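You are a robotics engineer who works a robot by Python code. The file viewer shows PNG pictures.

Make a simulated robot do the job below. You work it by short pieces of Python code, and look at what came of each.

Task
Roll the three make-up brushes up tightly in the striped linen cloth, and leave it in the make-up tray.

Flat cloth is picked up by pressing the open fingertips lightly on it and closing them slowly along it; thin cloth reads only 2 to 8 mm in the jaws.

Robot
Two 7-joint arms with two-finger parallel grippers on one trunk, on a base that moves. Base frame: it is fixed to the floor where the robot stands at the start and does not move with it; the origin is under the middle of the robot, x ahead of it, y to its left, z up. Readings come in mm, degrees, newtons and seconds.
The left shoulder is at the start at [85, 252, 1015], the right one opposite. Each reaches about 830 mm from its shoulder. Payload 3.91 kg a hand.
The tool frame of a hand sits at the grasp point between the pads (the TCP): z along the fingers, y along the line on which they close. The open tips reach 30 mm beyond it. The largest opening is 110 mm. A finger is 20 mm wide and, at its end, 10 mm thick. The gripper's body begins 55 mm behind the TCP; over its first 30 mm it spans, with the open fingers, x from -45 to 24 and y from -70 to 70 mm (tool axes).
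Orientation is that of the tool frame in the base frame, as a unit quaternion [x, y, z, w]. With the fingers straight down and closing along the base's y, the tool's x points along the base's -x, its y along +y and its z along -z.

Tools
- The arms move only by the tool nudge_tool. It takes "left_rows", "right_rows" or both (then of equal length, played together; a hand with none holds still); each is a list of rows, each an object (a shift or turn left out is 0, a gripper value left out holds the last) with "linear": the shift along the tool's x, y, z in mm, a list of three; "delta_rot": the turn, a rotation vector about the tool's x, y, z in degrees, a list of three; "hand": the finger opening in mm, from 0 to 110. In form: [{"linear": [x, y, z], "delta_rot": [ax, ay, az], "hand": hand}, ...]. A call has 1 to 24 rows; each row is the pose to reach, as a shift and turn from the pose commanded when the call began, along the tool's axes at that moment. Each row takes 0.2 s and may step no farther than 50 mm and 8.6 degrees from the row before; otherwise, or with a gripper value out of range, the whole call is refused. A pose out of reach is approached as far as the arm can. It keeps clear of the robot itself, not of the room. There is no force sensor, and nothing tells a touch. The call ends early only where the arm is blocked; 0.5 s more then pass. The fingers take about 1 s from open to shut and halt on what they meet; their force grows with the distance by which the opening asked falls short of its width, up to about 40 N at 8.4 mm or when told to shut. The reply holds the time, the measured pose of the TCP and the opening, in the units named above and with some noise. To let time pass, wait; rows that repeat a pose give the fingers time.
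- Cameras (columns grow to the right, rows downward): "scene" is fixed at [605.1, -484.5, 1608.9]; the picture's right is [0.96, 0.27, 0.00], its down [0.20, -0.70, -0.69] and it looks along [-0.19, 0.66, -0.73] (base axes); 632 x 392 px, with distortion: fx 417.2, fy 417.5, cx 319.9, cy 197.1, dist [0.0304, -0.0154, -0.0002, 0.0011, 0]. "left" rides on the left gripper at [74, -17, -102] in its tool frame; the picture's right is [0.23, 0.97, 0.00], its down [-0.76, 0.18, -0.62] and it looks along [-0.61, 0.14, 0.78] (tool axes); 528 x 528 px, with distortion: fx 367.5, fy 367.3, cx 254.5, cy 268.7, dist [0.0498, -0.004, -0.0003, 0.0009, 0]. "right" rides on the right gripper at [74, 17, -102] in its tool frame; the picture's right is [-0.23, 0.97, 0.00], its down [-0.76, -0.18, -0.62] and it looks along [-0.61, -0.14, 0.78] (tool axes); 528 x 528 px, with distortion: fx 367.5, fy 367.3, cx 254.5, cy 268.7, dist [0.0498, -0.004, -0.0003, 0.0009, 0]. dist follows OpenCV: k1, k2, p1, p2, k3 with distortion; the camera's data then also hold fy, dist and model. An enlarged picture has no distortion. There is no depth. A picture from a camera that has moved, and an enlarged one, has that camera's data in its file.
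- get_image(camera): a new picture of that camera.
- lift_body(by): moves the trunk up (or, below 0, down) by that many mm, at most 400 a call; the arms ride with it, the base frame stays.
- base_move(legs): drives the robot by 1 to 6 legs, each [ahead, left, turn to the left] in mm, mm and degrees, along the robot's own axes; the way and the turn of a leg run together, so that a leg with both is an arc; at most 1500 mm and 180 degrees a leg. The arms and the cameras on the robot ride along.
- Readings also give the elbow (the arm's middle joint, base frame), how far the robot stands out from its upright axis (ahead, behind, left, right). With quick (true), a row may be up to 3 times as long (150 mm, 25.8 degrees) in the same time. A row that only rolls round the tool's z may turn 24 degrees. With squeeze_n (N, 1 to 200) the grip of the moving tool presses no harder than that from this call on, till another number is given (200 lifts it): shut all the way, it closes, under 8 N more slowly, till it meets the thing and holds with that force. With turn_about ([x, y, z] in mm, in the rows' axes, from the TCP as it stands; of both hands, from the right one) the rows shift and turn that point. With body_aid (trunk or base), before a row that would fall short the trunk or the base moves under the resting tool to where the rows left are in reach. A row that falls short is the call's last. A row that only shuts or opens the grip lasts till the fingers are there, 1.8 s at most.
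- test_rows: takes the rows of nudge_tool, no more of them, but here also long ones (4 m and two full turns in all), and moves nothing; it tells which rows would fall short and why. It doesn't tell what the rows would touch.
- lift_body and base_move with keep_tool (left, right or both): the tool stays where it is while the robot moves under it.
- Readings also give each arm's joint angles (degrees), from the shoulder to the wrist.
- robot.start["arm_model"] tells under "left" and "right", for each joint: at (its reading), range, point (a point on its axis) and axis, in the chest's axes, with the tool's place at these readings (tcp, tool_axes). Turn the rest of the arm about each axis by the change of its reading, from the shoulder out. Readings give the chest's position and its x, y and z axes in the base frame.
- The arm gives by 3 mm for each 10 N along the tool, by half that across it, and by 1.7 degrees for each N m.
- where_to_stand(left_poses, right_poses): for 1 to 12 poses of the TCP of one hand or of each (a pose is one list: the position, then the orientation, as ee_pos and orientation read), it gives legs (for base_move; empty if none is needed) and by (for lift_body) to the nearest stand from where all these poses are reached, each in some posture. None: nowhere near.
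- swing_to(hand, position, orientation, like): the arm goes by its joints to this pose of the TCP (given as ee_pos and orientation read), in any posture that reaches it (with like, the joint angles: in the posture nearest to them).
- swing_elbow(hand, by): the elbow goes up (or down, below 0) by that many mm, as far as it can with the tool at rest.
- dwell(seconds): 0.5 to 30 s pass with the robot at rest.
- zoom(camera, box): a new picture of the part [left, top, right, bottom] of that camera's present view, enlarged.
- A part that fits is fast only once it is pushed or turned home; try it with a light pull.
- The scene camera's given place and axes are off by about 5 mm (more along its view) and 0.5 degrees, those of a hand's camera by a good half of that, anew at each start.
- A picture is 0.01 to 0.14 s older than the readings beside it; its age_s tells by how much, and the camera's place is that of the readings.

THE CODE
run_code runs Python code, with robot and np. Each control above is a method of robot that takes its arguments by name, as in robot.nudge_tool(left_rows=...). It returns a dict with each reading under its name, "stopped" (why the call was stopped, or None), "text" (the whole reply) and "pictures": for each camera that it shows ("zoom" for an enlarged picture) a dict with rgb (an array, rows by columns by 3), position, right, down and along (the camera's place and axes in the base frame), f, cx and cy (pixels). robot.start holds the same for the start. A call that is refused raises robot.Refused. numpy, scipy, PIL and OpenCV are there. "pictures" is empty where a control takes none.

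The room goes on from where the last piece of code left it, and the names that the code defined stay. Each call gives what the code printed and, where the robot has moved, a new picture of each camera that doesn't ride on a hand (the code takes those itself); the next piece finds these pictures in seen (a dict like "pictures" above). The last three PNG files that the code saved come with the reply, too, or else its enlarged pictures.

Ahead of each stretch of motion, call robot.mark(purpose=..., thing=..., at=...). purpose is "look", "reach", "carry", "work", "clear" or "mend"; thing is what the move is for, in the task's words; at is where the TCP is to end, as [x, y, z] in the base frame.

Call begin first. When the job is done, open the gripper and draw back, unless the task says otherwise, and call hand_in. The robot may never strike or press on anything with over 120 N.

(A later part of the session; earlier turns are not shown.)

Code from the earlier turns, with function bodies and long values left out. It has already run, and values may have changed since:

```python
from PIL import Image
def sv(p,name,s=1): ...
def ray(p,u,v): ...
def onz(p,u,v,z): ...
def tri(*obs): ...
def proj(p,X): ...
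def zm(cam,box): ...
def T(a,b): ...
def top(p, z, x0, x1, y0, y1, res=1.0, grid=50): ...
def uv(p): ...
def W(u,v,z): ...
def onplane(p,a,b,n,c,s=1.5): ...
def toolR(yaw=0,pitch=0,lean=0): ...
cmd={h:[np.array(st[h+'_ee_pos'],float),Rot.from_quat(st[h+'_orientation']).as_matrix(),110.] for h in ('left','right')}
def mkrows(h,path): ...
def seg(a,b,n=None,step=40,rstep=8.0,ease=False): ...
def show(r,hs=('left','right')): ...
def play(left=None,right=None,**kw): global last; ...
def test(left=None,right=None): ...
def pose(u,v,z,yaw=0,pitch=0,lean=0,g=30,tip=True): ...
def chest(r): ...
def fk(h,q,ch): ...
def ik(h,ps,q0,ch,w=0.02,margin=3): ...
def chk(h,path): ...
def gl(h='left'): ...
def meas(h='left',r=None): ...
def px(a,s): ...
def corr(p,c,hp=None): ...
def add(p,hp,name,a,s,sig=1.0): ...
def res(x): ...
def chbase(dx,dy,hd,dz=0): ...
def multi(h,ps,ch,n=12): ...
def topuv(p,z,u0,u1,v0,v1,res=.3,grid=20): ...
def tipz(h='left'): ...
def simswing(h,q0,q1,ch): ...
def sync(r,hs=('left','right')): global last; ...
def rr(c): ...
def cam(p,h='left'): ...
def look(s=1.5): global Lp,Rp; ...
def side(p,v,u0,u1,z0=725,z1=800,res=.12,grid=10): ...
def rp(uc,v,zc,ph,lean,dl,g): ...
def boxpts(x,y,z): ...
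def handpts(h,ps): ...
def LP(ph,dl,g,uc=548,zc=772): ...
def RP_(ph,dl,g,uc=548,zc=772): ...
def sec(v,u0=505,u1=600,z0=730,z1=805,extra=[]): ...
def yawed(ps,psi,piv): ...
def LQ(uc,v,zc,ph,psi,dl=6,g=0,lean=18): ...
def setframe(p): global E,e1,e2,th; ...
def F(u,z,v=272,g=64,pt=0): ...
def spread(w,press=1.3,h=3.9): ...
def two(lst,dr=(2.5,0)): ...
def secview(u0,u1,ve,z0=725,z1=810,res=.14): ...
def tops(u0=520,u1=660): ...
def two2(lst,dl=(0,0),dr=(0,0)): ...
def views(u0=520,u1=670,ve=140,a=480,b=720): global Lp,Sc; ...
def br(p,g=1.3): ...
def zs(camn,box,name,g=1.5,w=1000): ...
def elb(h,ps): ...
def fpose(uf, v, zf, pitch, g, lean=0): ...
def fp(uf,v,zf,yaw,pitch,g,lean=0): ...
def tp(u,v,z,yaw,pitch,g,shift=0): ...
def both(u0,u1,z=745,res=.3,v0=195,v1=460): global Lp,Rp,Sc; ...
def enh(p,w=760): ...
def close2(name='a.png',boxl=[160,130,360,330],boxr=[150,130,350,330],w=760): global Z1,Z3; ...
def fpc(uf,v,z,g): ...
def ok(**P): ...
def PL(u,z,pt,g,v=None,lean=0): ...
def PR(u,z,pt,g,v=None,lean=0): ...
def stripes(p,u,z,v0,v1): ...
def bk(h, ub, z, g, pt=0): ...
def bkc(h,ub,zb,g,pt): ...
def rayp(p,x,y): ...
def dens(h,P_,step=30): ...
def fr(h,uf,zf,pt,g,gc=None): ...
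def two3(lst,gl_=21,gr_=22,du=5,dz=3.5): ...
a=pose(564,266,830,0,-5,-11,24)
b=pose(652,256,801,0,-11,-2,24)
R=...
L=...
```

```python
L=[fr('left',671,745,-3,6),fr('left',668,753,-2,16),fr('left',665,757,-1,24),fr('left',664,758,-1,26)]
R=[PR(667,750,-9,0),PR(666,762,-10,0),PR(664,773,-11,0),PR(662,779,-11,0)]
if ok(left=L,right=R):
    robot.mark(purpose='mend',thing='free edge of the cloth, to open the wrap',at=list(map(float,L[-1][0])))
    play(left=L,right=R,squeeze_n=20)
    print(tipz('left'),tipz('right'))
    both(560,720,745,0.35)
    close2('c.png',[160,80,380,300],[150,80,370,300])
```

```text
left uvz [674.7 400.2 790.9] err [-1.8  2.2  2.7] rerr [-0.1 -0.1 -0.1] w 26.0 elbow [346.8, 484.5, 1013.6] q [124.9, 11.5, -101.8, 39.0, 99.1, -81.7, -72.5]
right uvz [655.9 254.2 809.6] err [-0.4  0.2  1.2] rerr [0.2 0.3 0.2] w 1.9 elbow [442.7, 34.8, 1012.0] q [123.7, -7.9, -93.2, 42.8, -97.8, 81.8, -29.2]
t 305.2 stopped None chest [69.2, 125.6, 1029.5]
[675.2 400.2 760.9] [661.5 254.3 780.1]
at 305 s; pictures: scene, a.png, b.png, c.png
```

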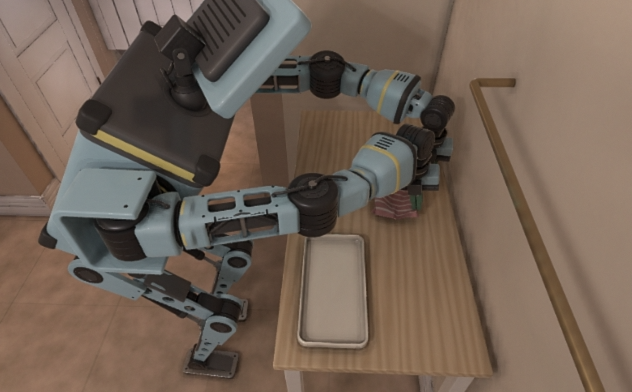

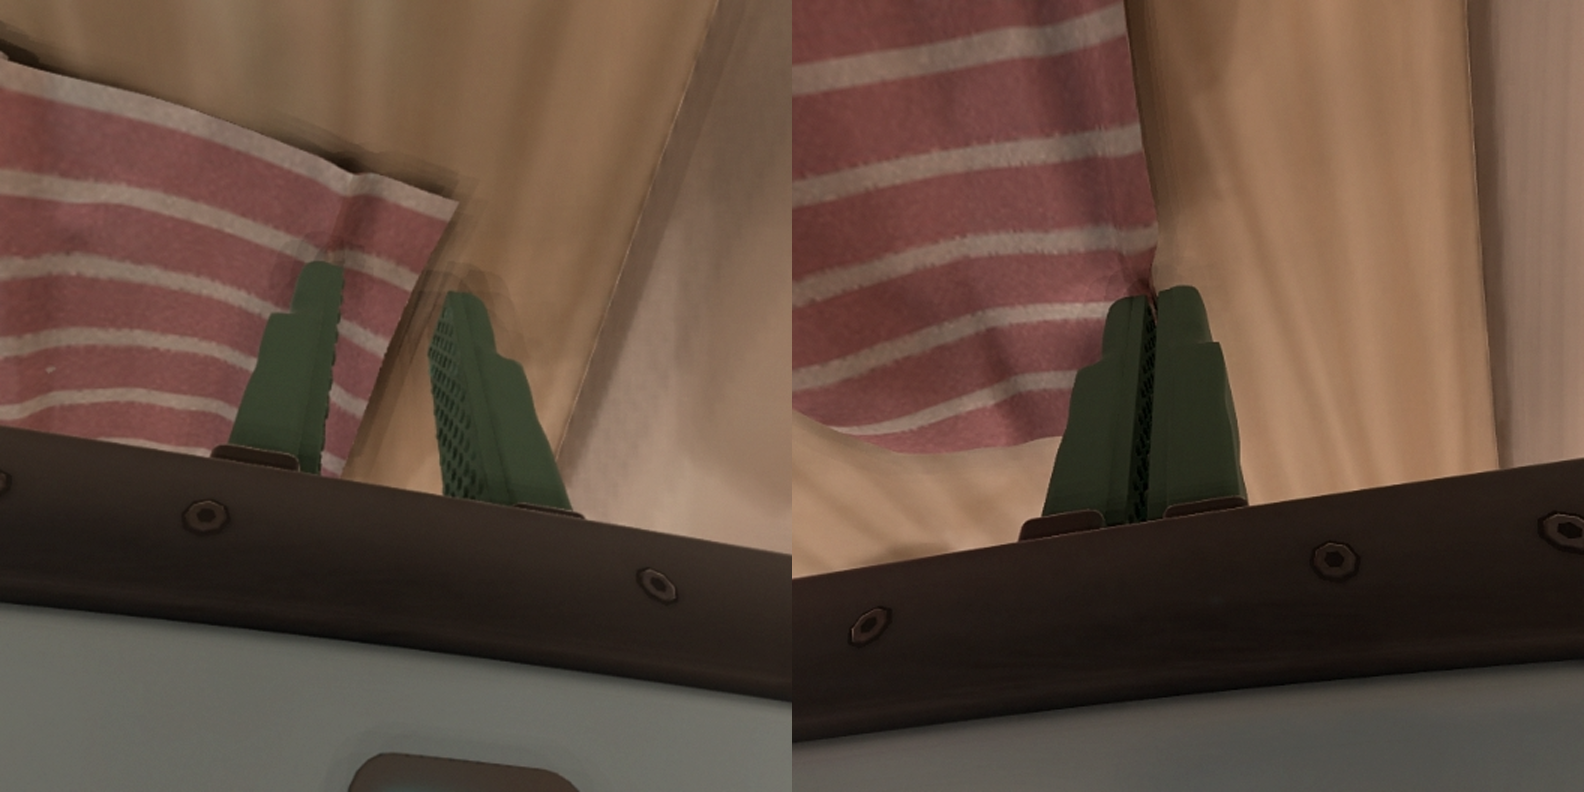

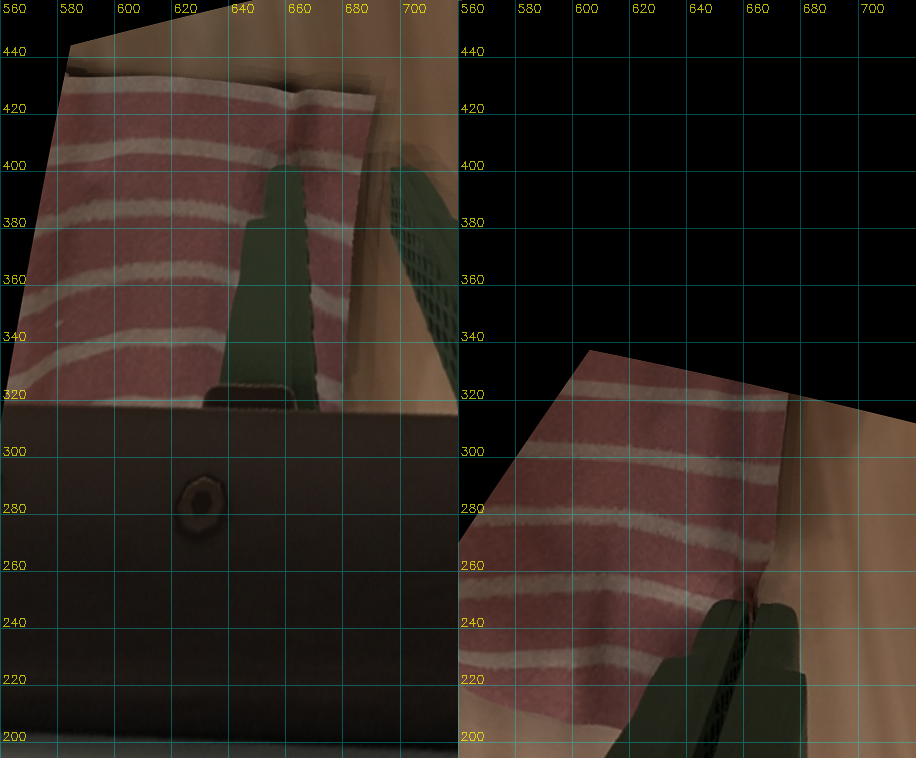

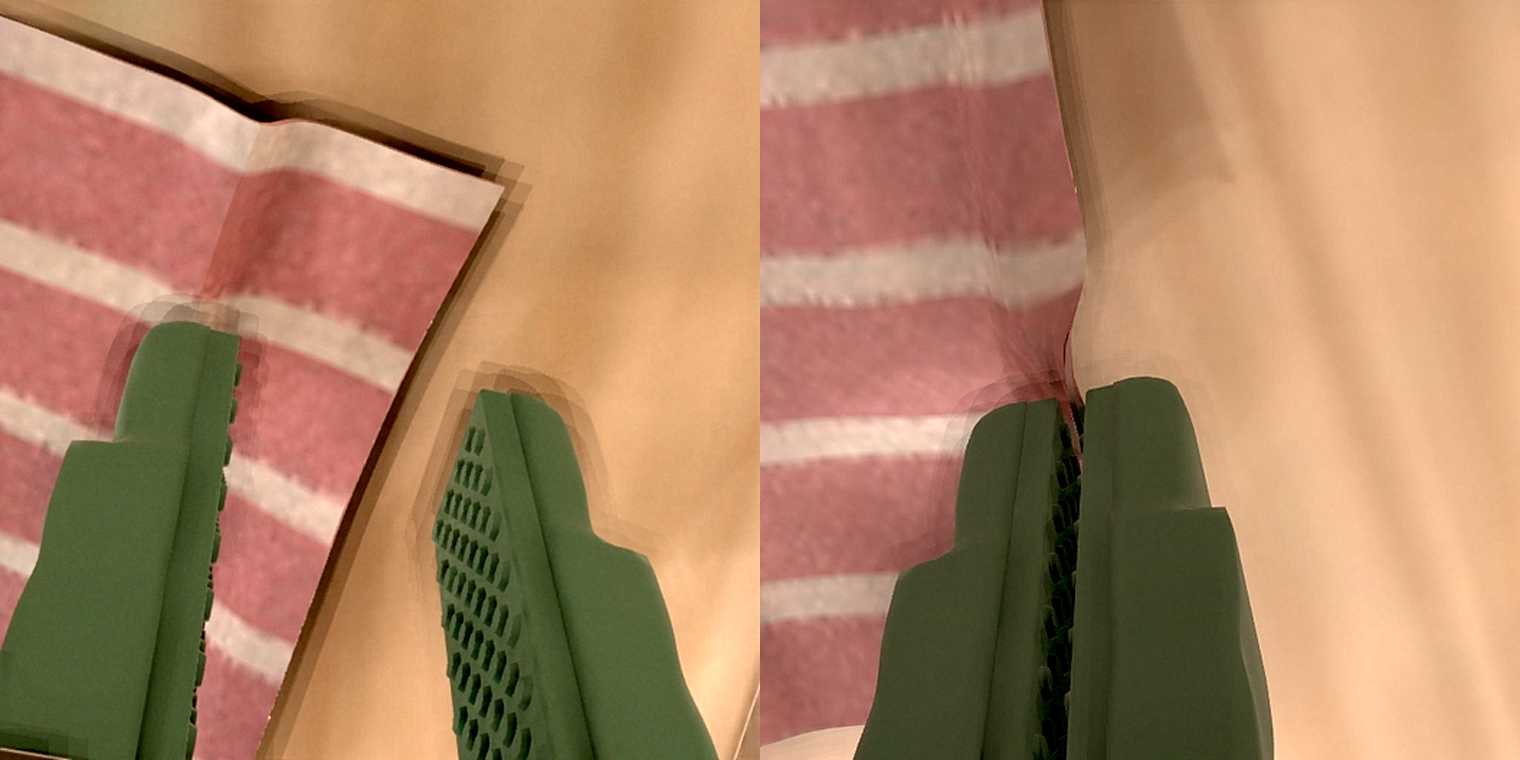

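```python
VL=393
L=[fr('left',670,749,-3,24),fr('left',672,742.5,-3,23),fr('left',672,739.8,-2,20)]+[fr('left',672,739.6,-1,max(g,2),g) for g in (15,10,5,0,0)]
if ok(left=L):
    robot.mark(purpose='mend',thing='free edge of the cloth, to open the wrap',at=list(map(float,L[-1][0])))
    play(left=L,squeeze_n=20)
    print(tipz('left'),tipz('right'))
    close2('c.png')
```

```text
left uvz [672.5 393.9 771.8] err [0.  0.9 2.2] rerr [-0.3 -0.2 -0.1] w 1.7 elbow [343.5, 486.2, 1002.3] q [123.3, 11.8, -101.4, 40.7, 97.9, -80.2, -71.2]
t 307.2 stopped None chest [68.9, 125.4, 1029.5]
[673.1 393.8 741.8] [660.3 253.4 780.6]
at 307 s; pictures: scene, c.png
```

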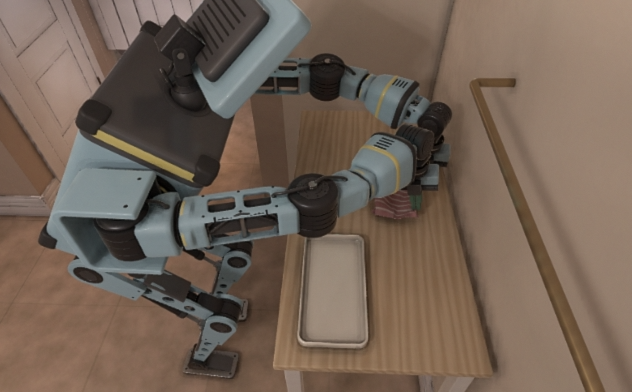

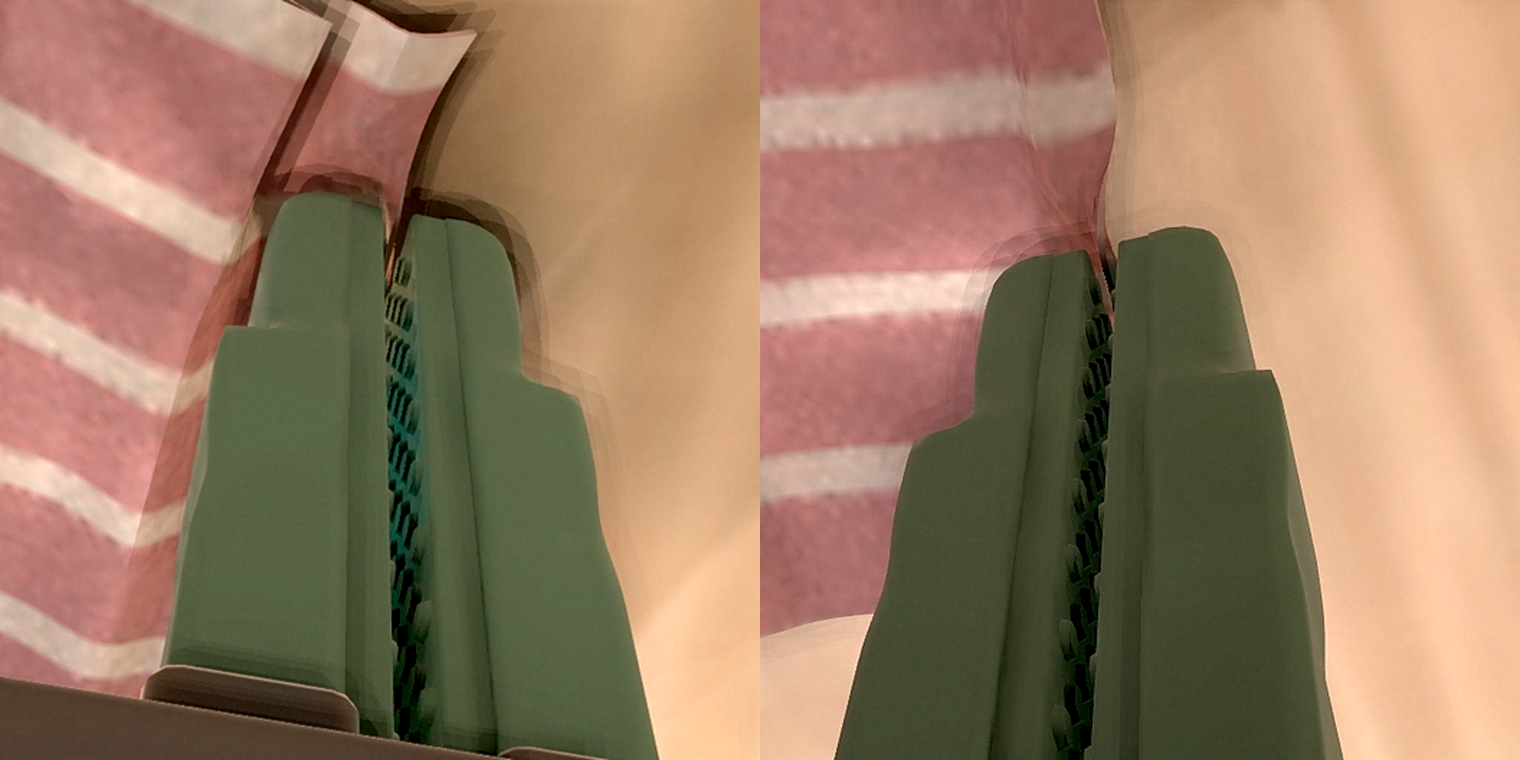

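```python
VL,VR=400,254
wl=[(668,760,-3,396),(656,788,-5,398),(634,826,-6,400),(600,858,-5,400),(556,872,-3,400),(512,864,-1,400),(472,840,1,400),(440,808,3,400),(418,776,4,400),(408,757,4,400),(404,750,4,400)]
wr=[(660,784,-11),(652,797,-10),(632,828,-8),(600,858,-6),(556,872,-3),(512,864,-1),(472,840,1),(440,808,3),(418,776,4),(408,757,4),(404,750,4)]
L=[PL(u,z,p,0,v) for u,z,p,v in wl]; R=[PR(u,z,p,0) for u,z,p in wr]
Ld,Rd=dens('left',L),dens('right',R)
if ok(left=Ld,right=Rd):
    robot.mark(purpose='mend',thing='open the outer layer of the cloth',at=list(map(float,L[-1][0])))
    play(left=Ld,right=Rd)
    print(tipz('left'),tipz('right'))
    both(380,640,745,0.45)
    zs('scene',[340,155,420,228],'c.png',1.6,1000)
```

```text
left uvz [405.7 400.8 781.6] err [-0.3  0.8  1.7] rerr [-0.2 -0.1  0. ] w 1.7 elbow [204.9, 656.1, 1048.1] q [134.3, 50.0, -110.1, 120.3, 92.3, -77.7, -30.8]
right uvz [405.9 254.5 779.9] err [-0.2  0.5 -0. ] rerr [ 0.2 -0.2 -0.1] w 1.8 elbow [460.7, -25.3, 986.1] q [119.8, 1.9, -93.1, 95.2, -91.5, 86.3, 12.9]
t 312.0 stopped None chest [69.4, 125.7, 1028.6]
[403.7 400.7 751.7] [403.9 254.6 750. ]
at 312 s; pictures: scene, a.png, b.png, c.png
```

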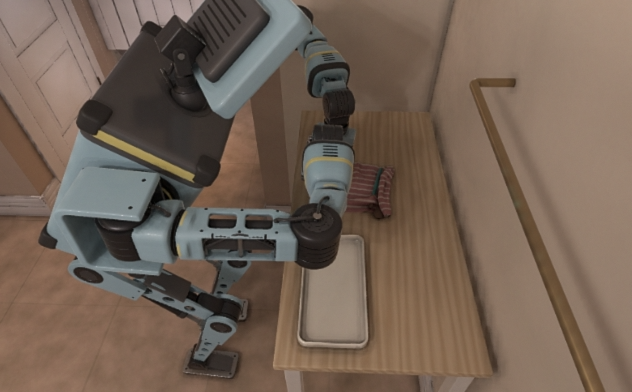

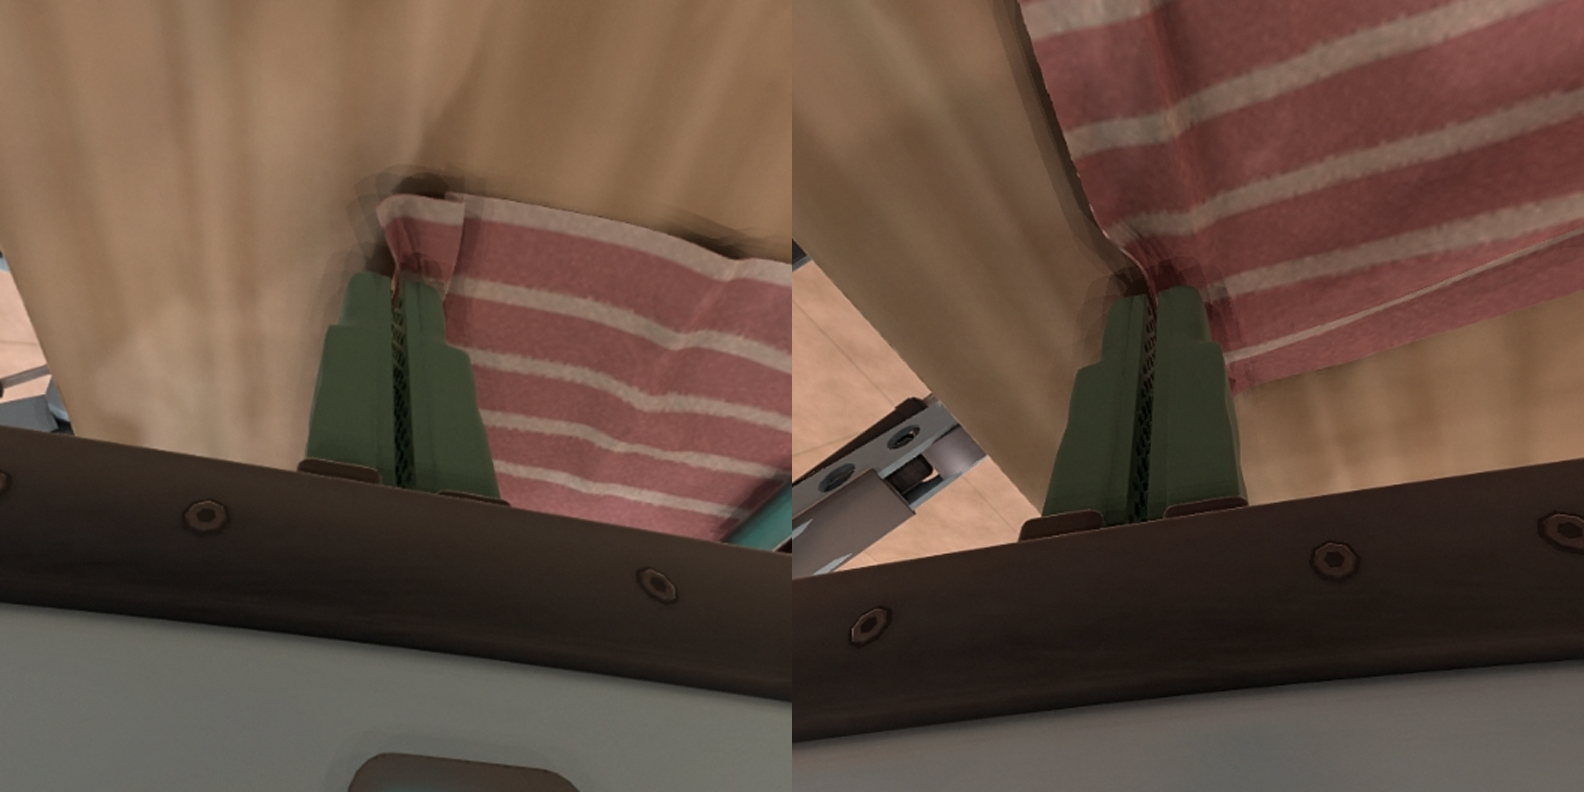

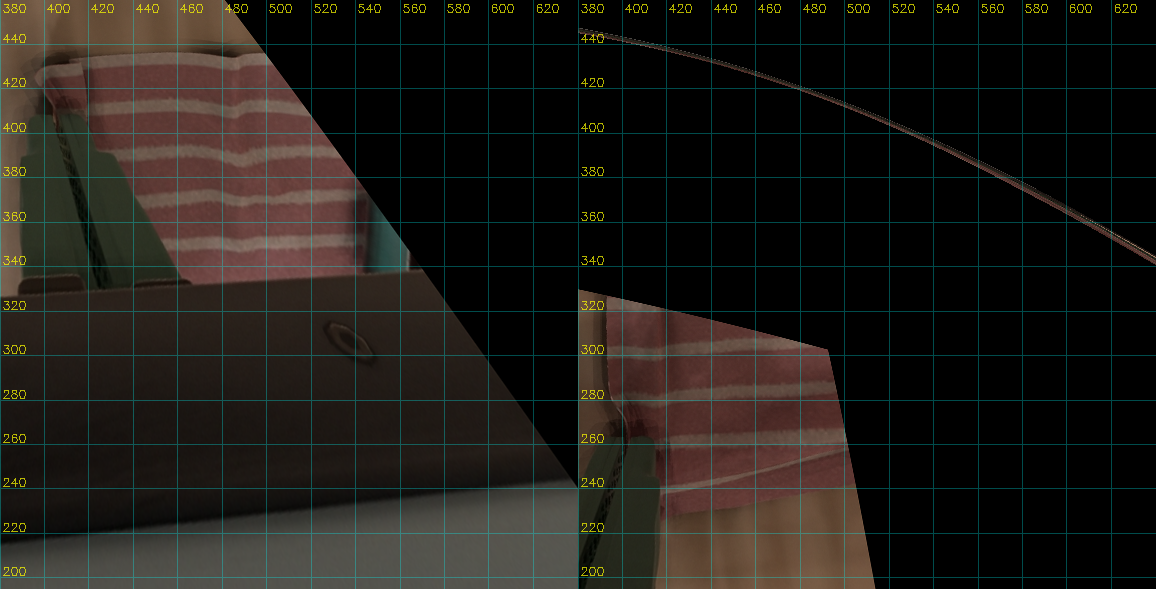

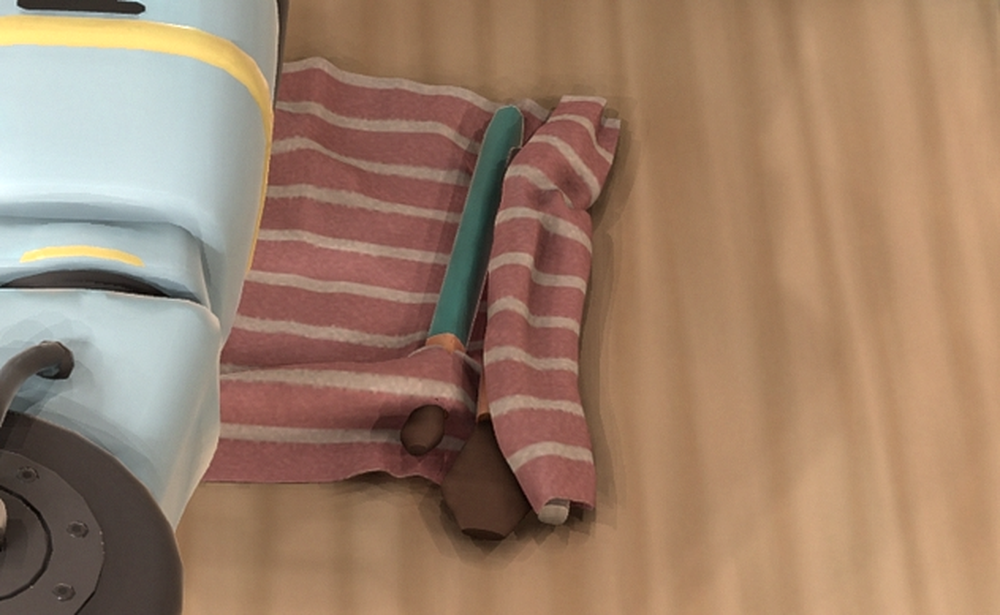

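```python
zs('scene',[365,190,405,225],'c.png',1.7,1000)
zs('scene',[368,158,408,193],'b.png',1.7,1000)
for y in (90,-90):
    ps=pose(535,245,742,y,0,0,30)
    print(y,'camera dir',uv(ps[1][:,0]).round(2),'y dir',uv(ps[1][:,1]).round(2),elb('right',ps))
    print(ok(right=seg(cmd['right'],pose(535,240,800,y,0,0,30),12)))
```

```text
90 camera dir [-1.  0.  0.] y dir [0. 1. 0.] (array([ 443., -132.,  993.]), array([121.,   2., -95.,  74., -92.,  84., -99.]), np.float64(0.02))
True
-90 camera dir [1. 0. 0.] y dir [ 0. -1.  0.] (array([ 443., -132.,  985.]), array([119.,   2., -92.,  74., -95.,  86.,  81.]), np.float64(0.01))
True
at 312 s; pictures: scene, c.png, b.png
```

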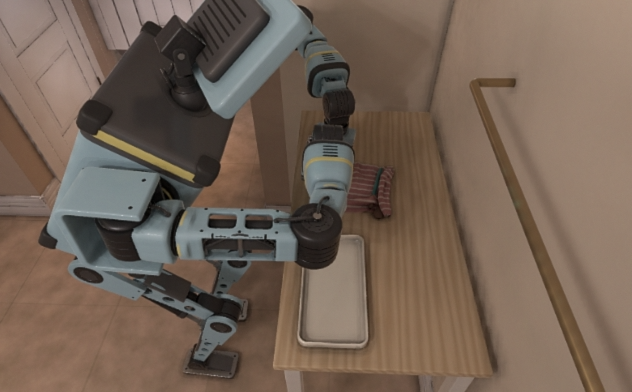

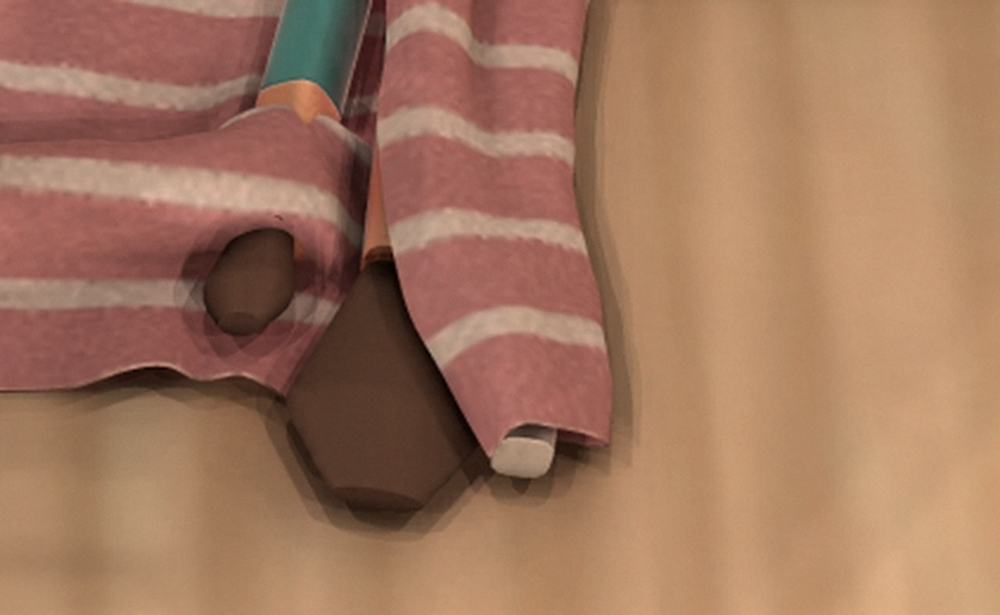

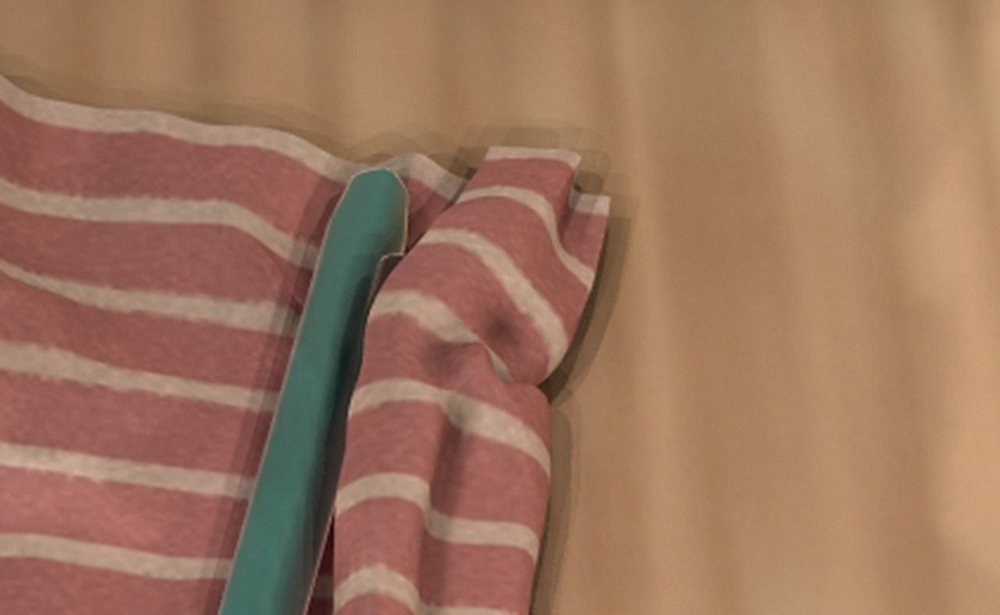

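```python
L=[PL(398,746,4,0),PL(397,745,4,14),PL(398,760,4,18),PL(412,785,3,22),PL(448,800,2,24,405),PL(490,803,1,24,412),PL(525,801,0,24,419),PL(545,798,0,24,423),PL(548,797,0,24,424)]
R=[PR(402,746,4,0),PR(401,745,4,14),PR(402,760,4,18),PR(415,785,3,22,256,-2),PR(450,800,2,24,266,-6),PR(492,803,1,24,282,-11),PR(527,801,0,24,298,-16),PR(547,798,0,24,308,-19),PR(551,797,0,24,310,-19)]
print(chk('left',L),chk('right',R))
if ok(left=L,right=R):
    robot.mark(purpose='mend',thing='teal brush, to free it from the cloth',at=list(map(float,R[-1][0])))
    play(left=L,right=R)
    print(tipz('left'),tipz('right'))
    both(490,630,748,0.28,210,450)
```

```text
(9, [np.float64(42.170958223816335), np.float64(1.0000000000000007)]) (9, [np.float64(43.666417732931706), np.float64(5.098957275423244)])
left uvz [548.  427.  827.3] err [-0.   3.   0.3] rerr [-0.1  0.2  0.2] w 23.6 elbow [258.3, 612.2, 1056.8] q [134.5, 38.1, -104.5, 88.7, 98.2, -81.9, -50.3]
right uvz [551.7 301.6 824.3] err [ 0.7  1.4 -1.1] rerr [-0.  -0.1  0. ] w 23.9 elbow [461.3, -27.2, 986.4] q [119.2, 2.4, -84.1, 71.7, -93.3, 75.1, -12.3]
t 314.2 stopped None chest [69.2, 125.7, 1029.1]
[547.9 426.9 797.3] [551.7 311.4 795.9]
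at 314 s; pictures: scene, a.png, b.png
```

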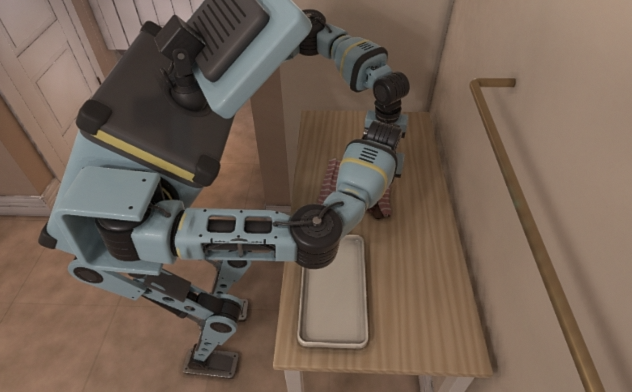

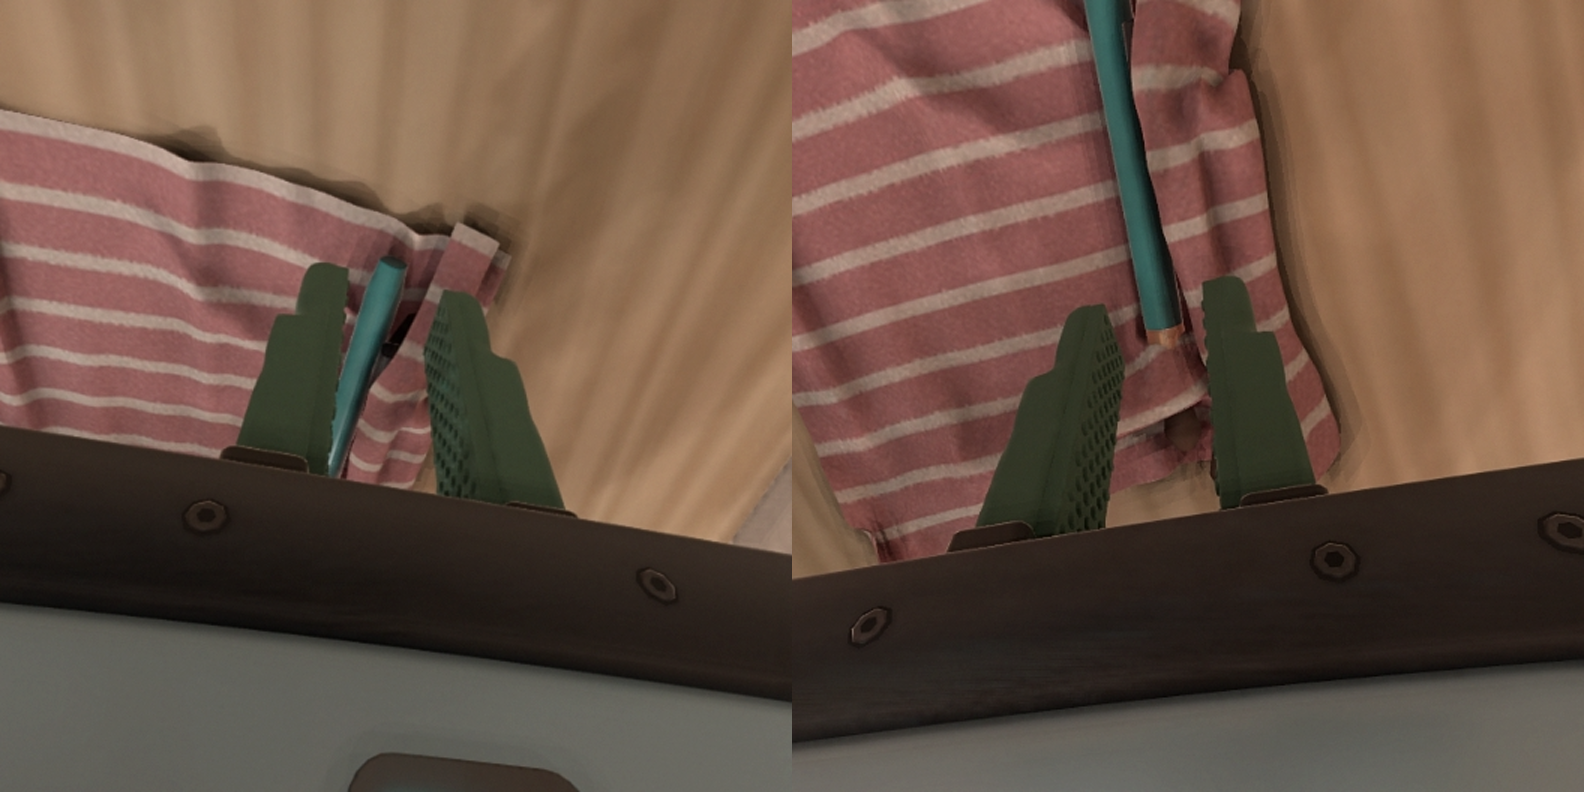

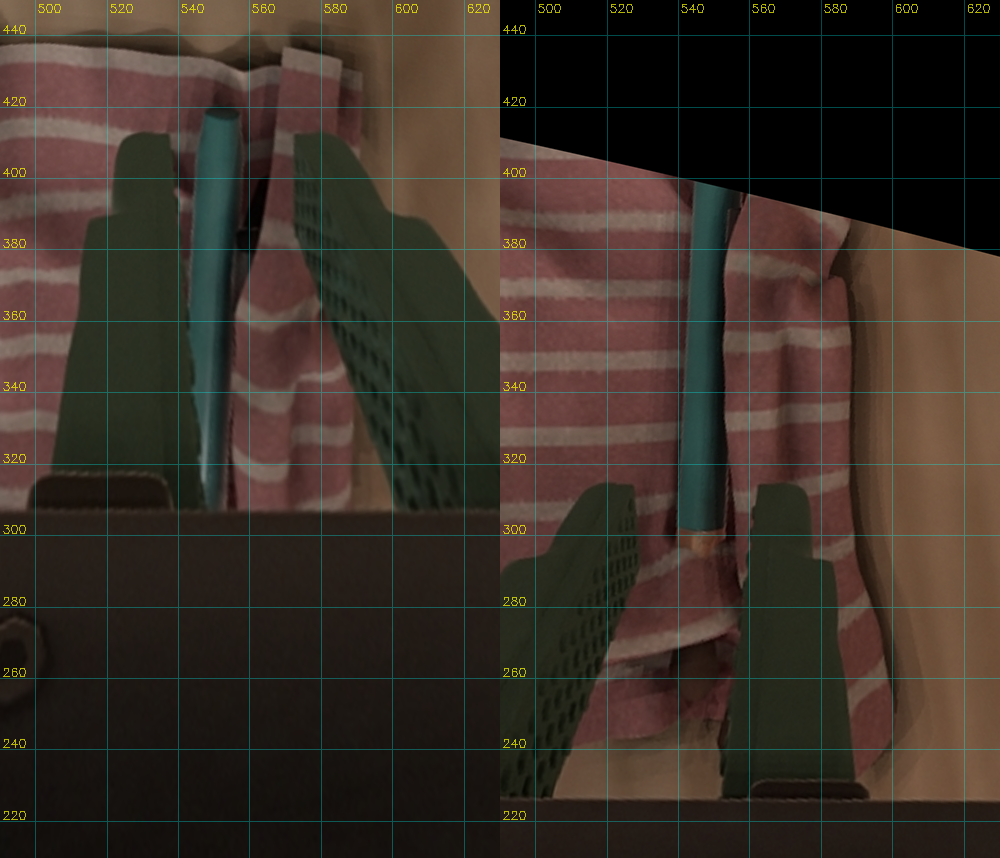

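```python
Z1=cam(zm('left',[215,130,355,270]),'left'); Z2=cam(zm('left',[205,215,325,335]),'left'); Z3=cam(zm('right',[185,0,325,140]),'right');Z4=cam(zm('right',[200,160,370,330]),'right')
print(uv(Z1['position']),uv(Z3['position']))
Image.fromarray(np.vstack([np.hstack([enh(Z1,640),enh(Z3,640)]),np.hstack([enh(Z2,640),enh(Z4,640)])])).save('a.png')
```

```text
[530.5 497.8 929.6] [570.7 338.1 938.9]
at 314 s; pictures: a.png
```

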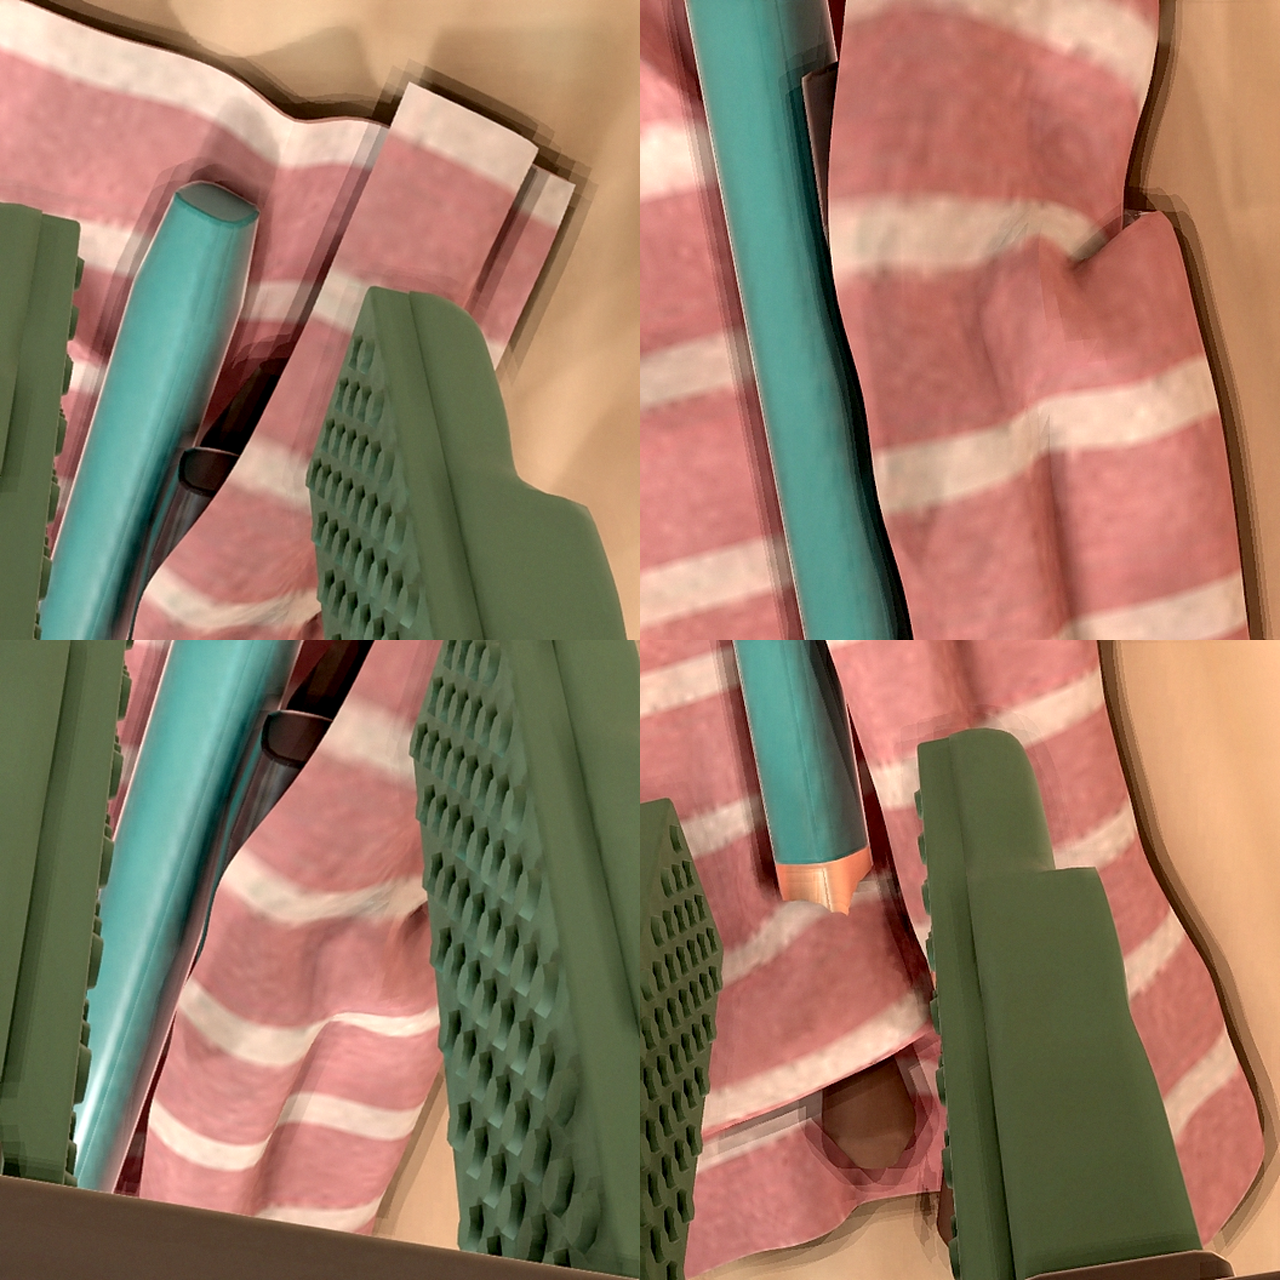

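```python
VL=410
def bl(ub,z,g,gc=None,v=None):
    return pose(ub-g/2,VL if v is None else v,z,0,0,0,g if gc is None else gc)
L=[bl(558.5,778,24,v=417),bl(558,762,24,v=411),bl(557,754,24),bl(554,748,23),bl(553,744,21),bl(553,743.5,15),bl(553,743.5,11,0),bl(553,743.5,11,0)]
if ok(left=L):
    robot.mark(purpose='mend',thing='teal brush, to free it from the cloth',at=list(map(float,L[-1][0])))
    play(left=L,squeeze_n=30)
    print(tipz('left'),tipz('right'))
    both(490,630,748,0.28,210,450)
```

```text
left uvz [547.2 413.1 774.7] err [-0.3  3.1  1.2] rerr [-0.1  0.2  0.2] w 12.3 elbow [270.8, 605.5, 1035.6] q [129.3, 35.9, -106.7, 88.0, 94.6, -76.4, -48.4]
t 316.1 stopped None chest [67.9, 125.8, 1030.9]
[547.1 413.  744.7] [551.7 311.2 795.9]
at 317 s; pictures: scene, a.png, b.png
```

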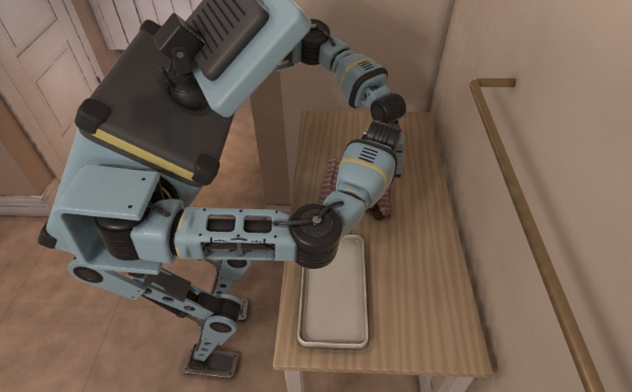

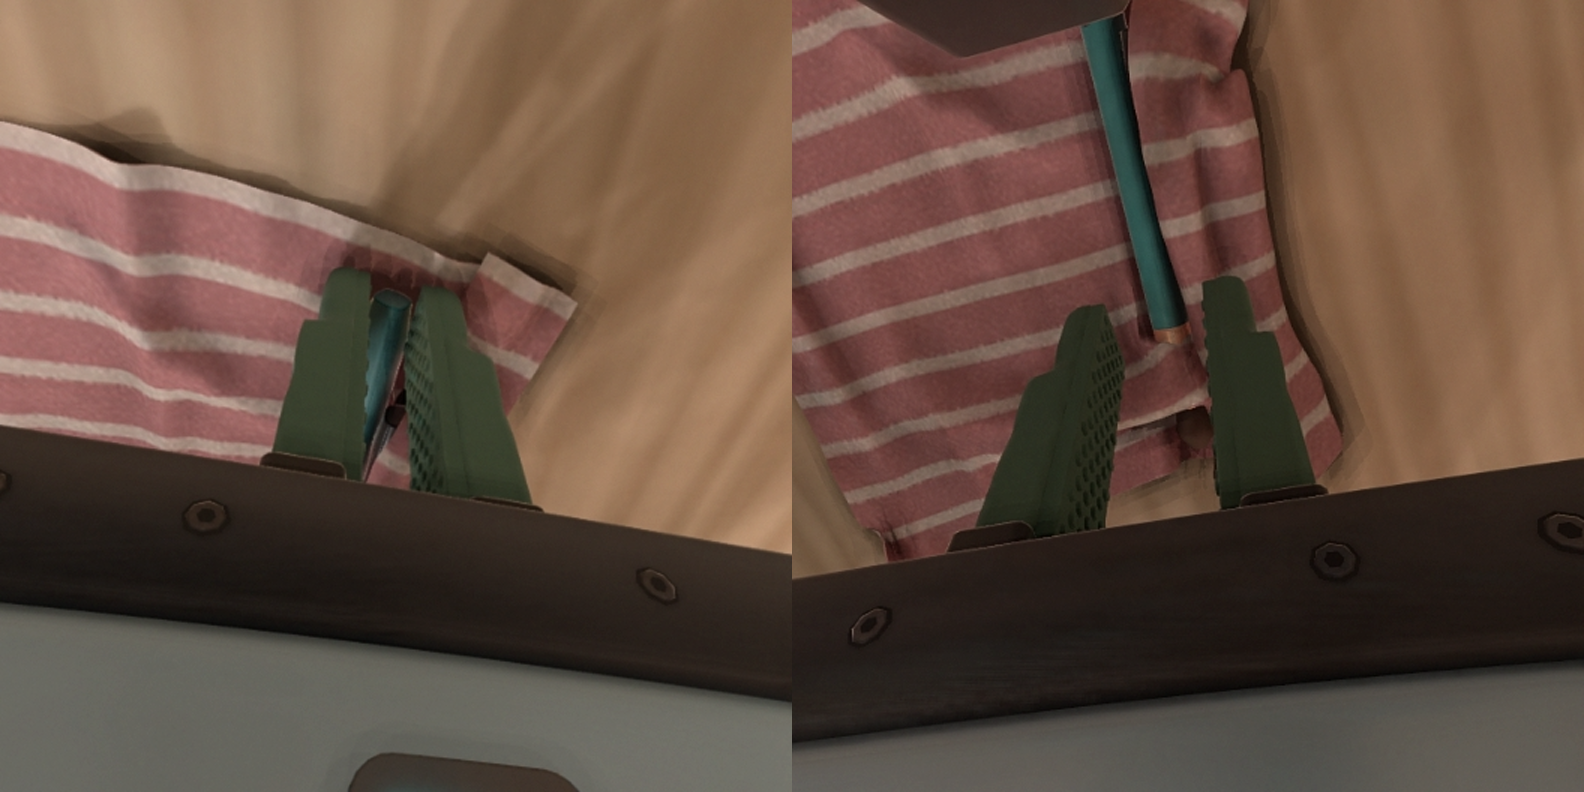

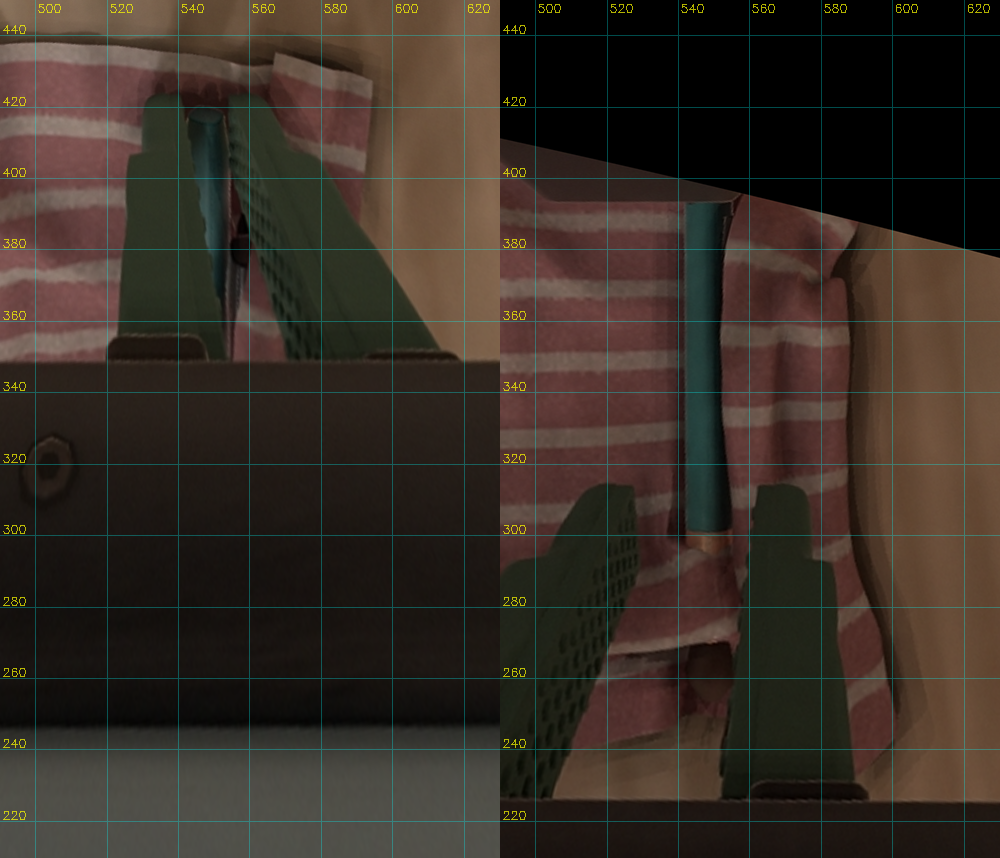

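```python
L=[pose(545,410,750,0,0,0,0),pose(541,410,758,0,0,0,0),pose(538,410,764,0,0,0,0)]
if ok(left=L):
    robot.mark(purpose='mend',thing='teal brush, to free it from the cloth',at=list(map(float,L[-1][0])))
    play(left=L)
    print(tipz('left'),tipz('right'))
    both(490,630,768,0.28,210,450)
```

```text
left uvz [537.6 412.6 795.4] err [-0.4  2.6  1.4] rerr [0.  0.2 0.2] w 12.1 elbow [262.6, 609.3, 1040.1] q [131.2, 37.6, -105.7, 91.3, 95.2, -78.4, -46.9]
t 319.1 stopped None chest [68.0, 125.8, 1030.9]
[537.6 412.6 765.4] [551.8 311.1 795.9]
at 319 s; pictures: scene, a.png, b.png
```

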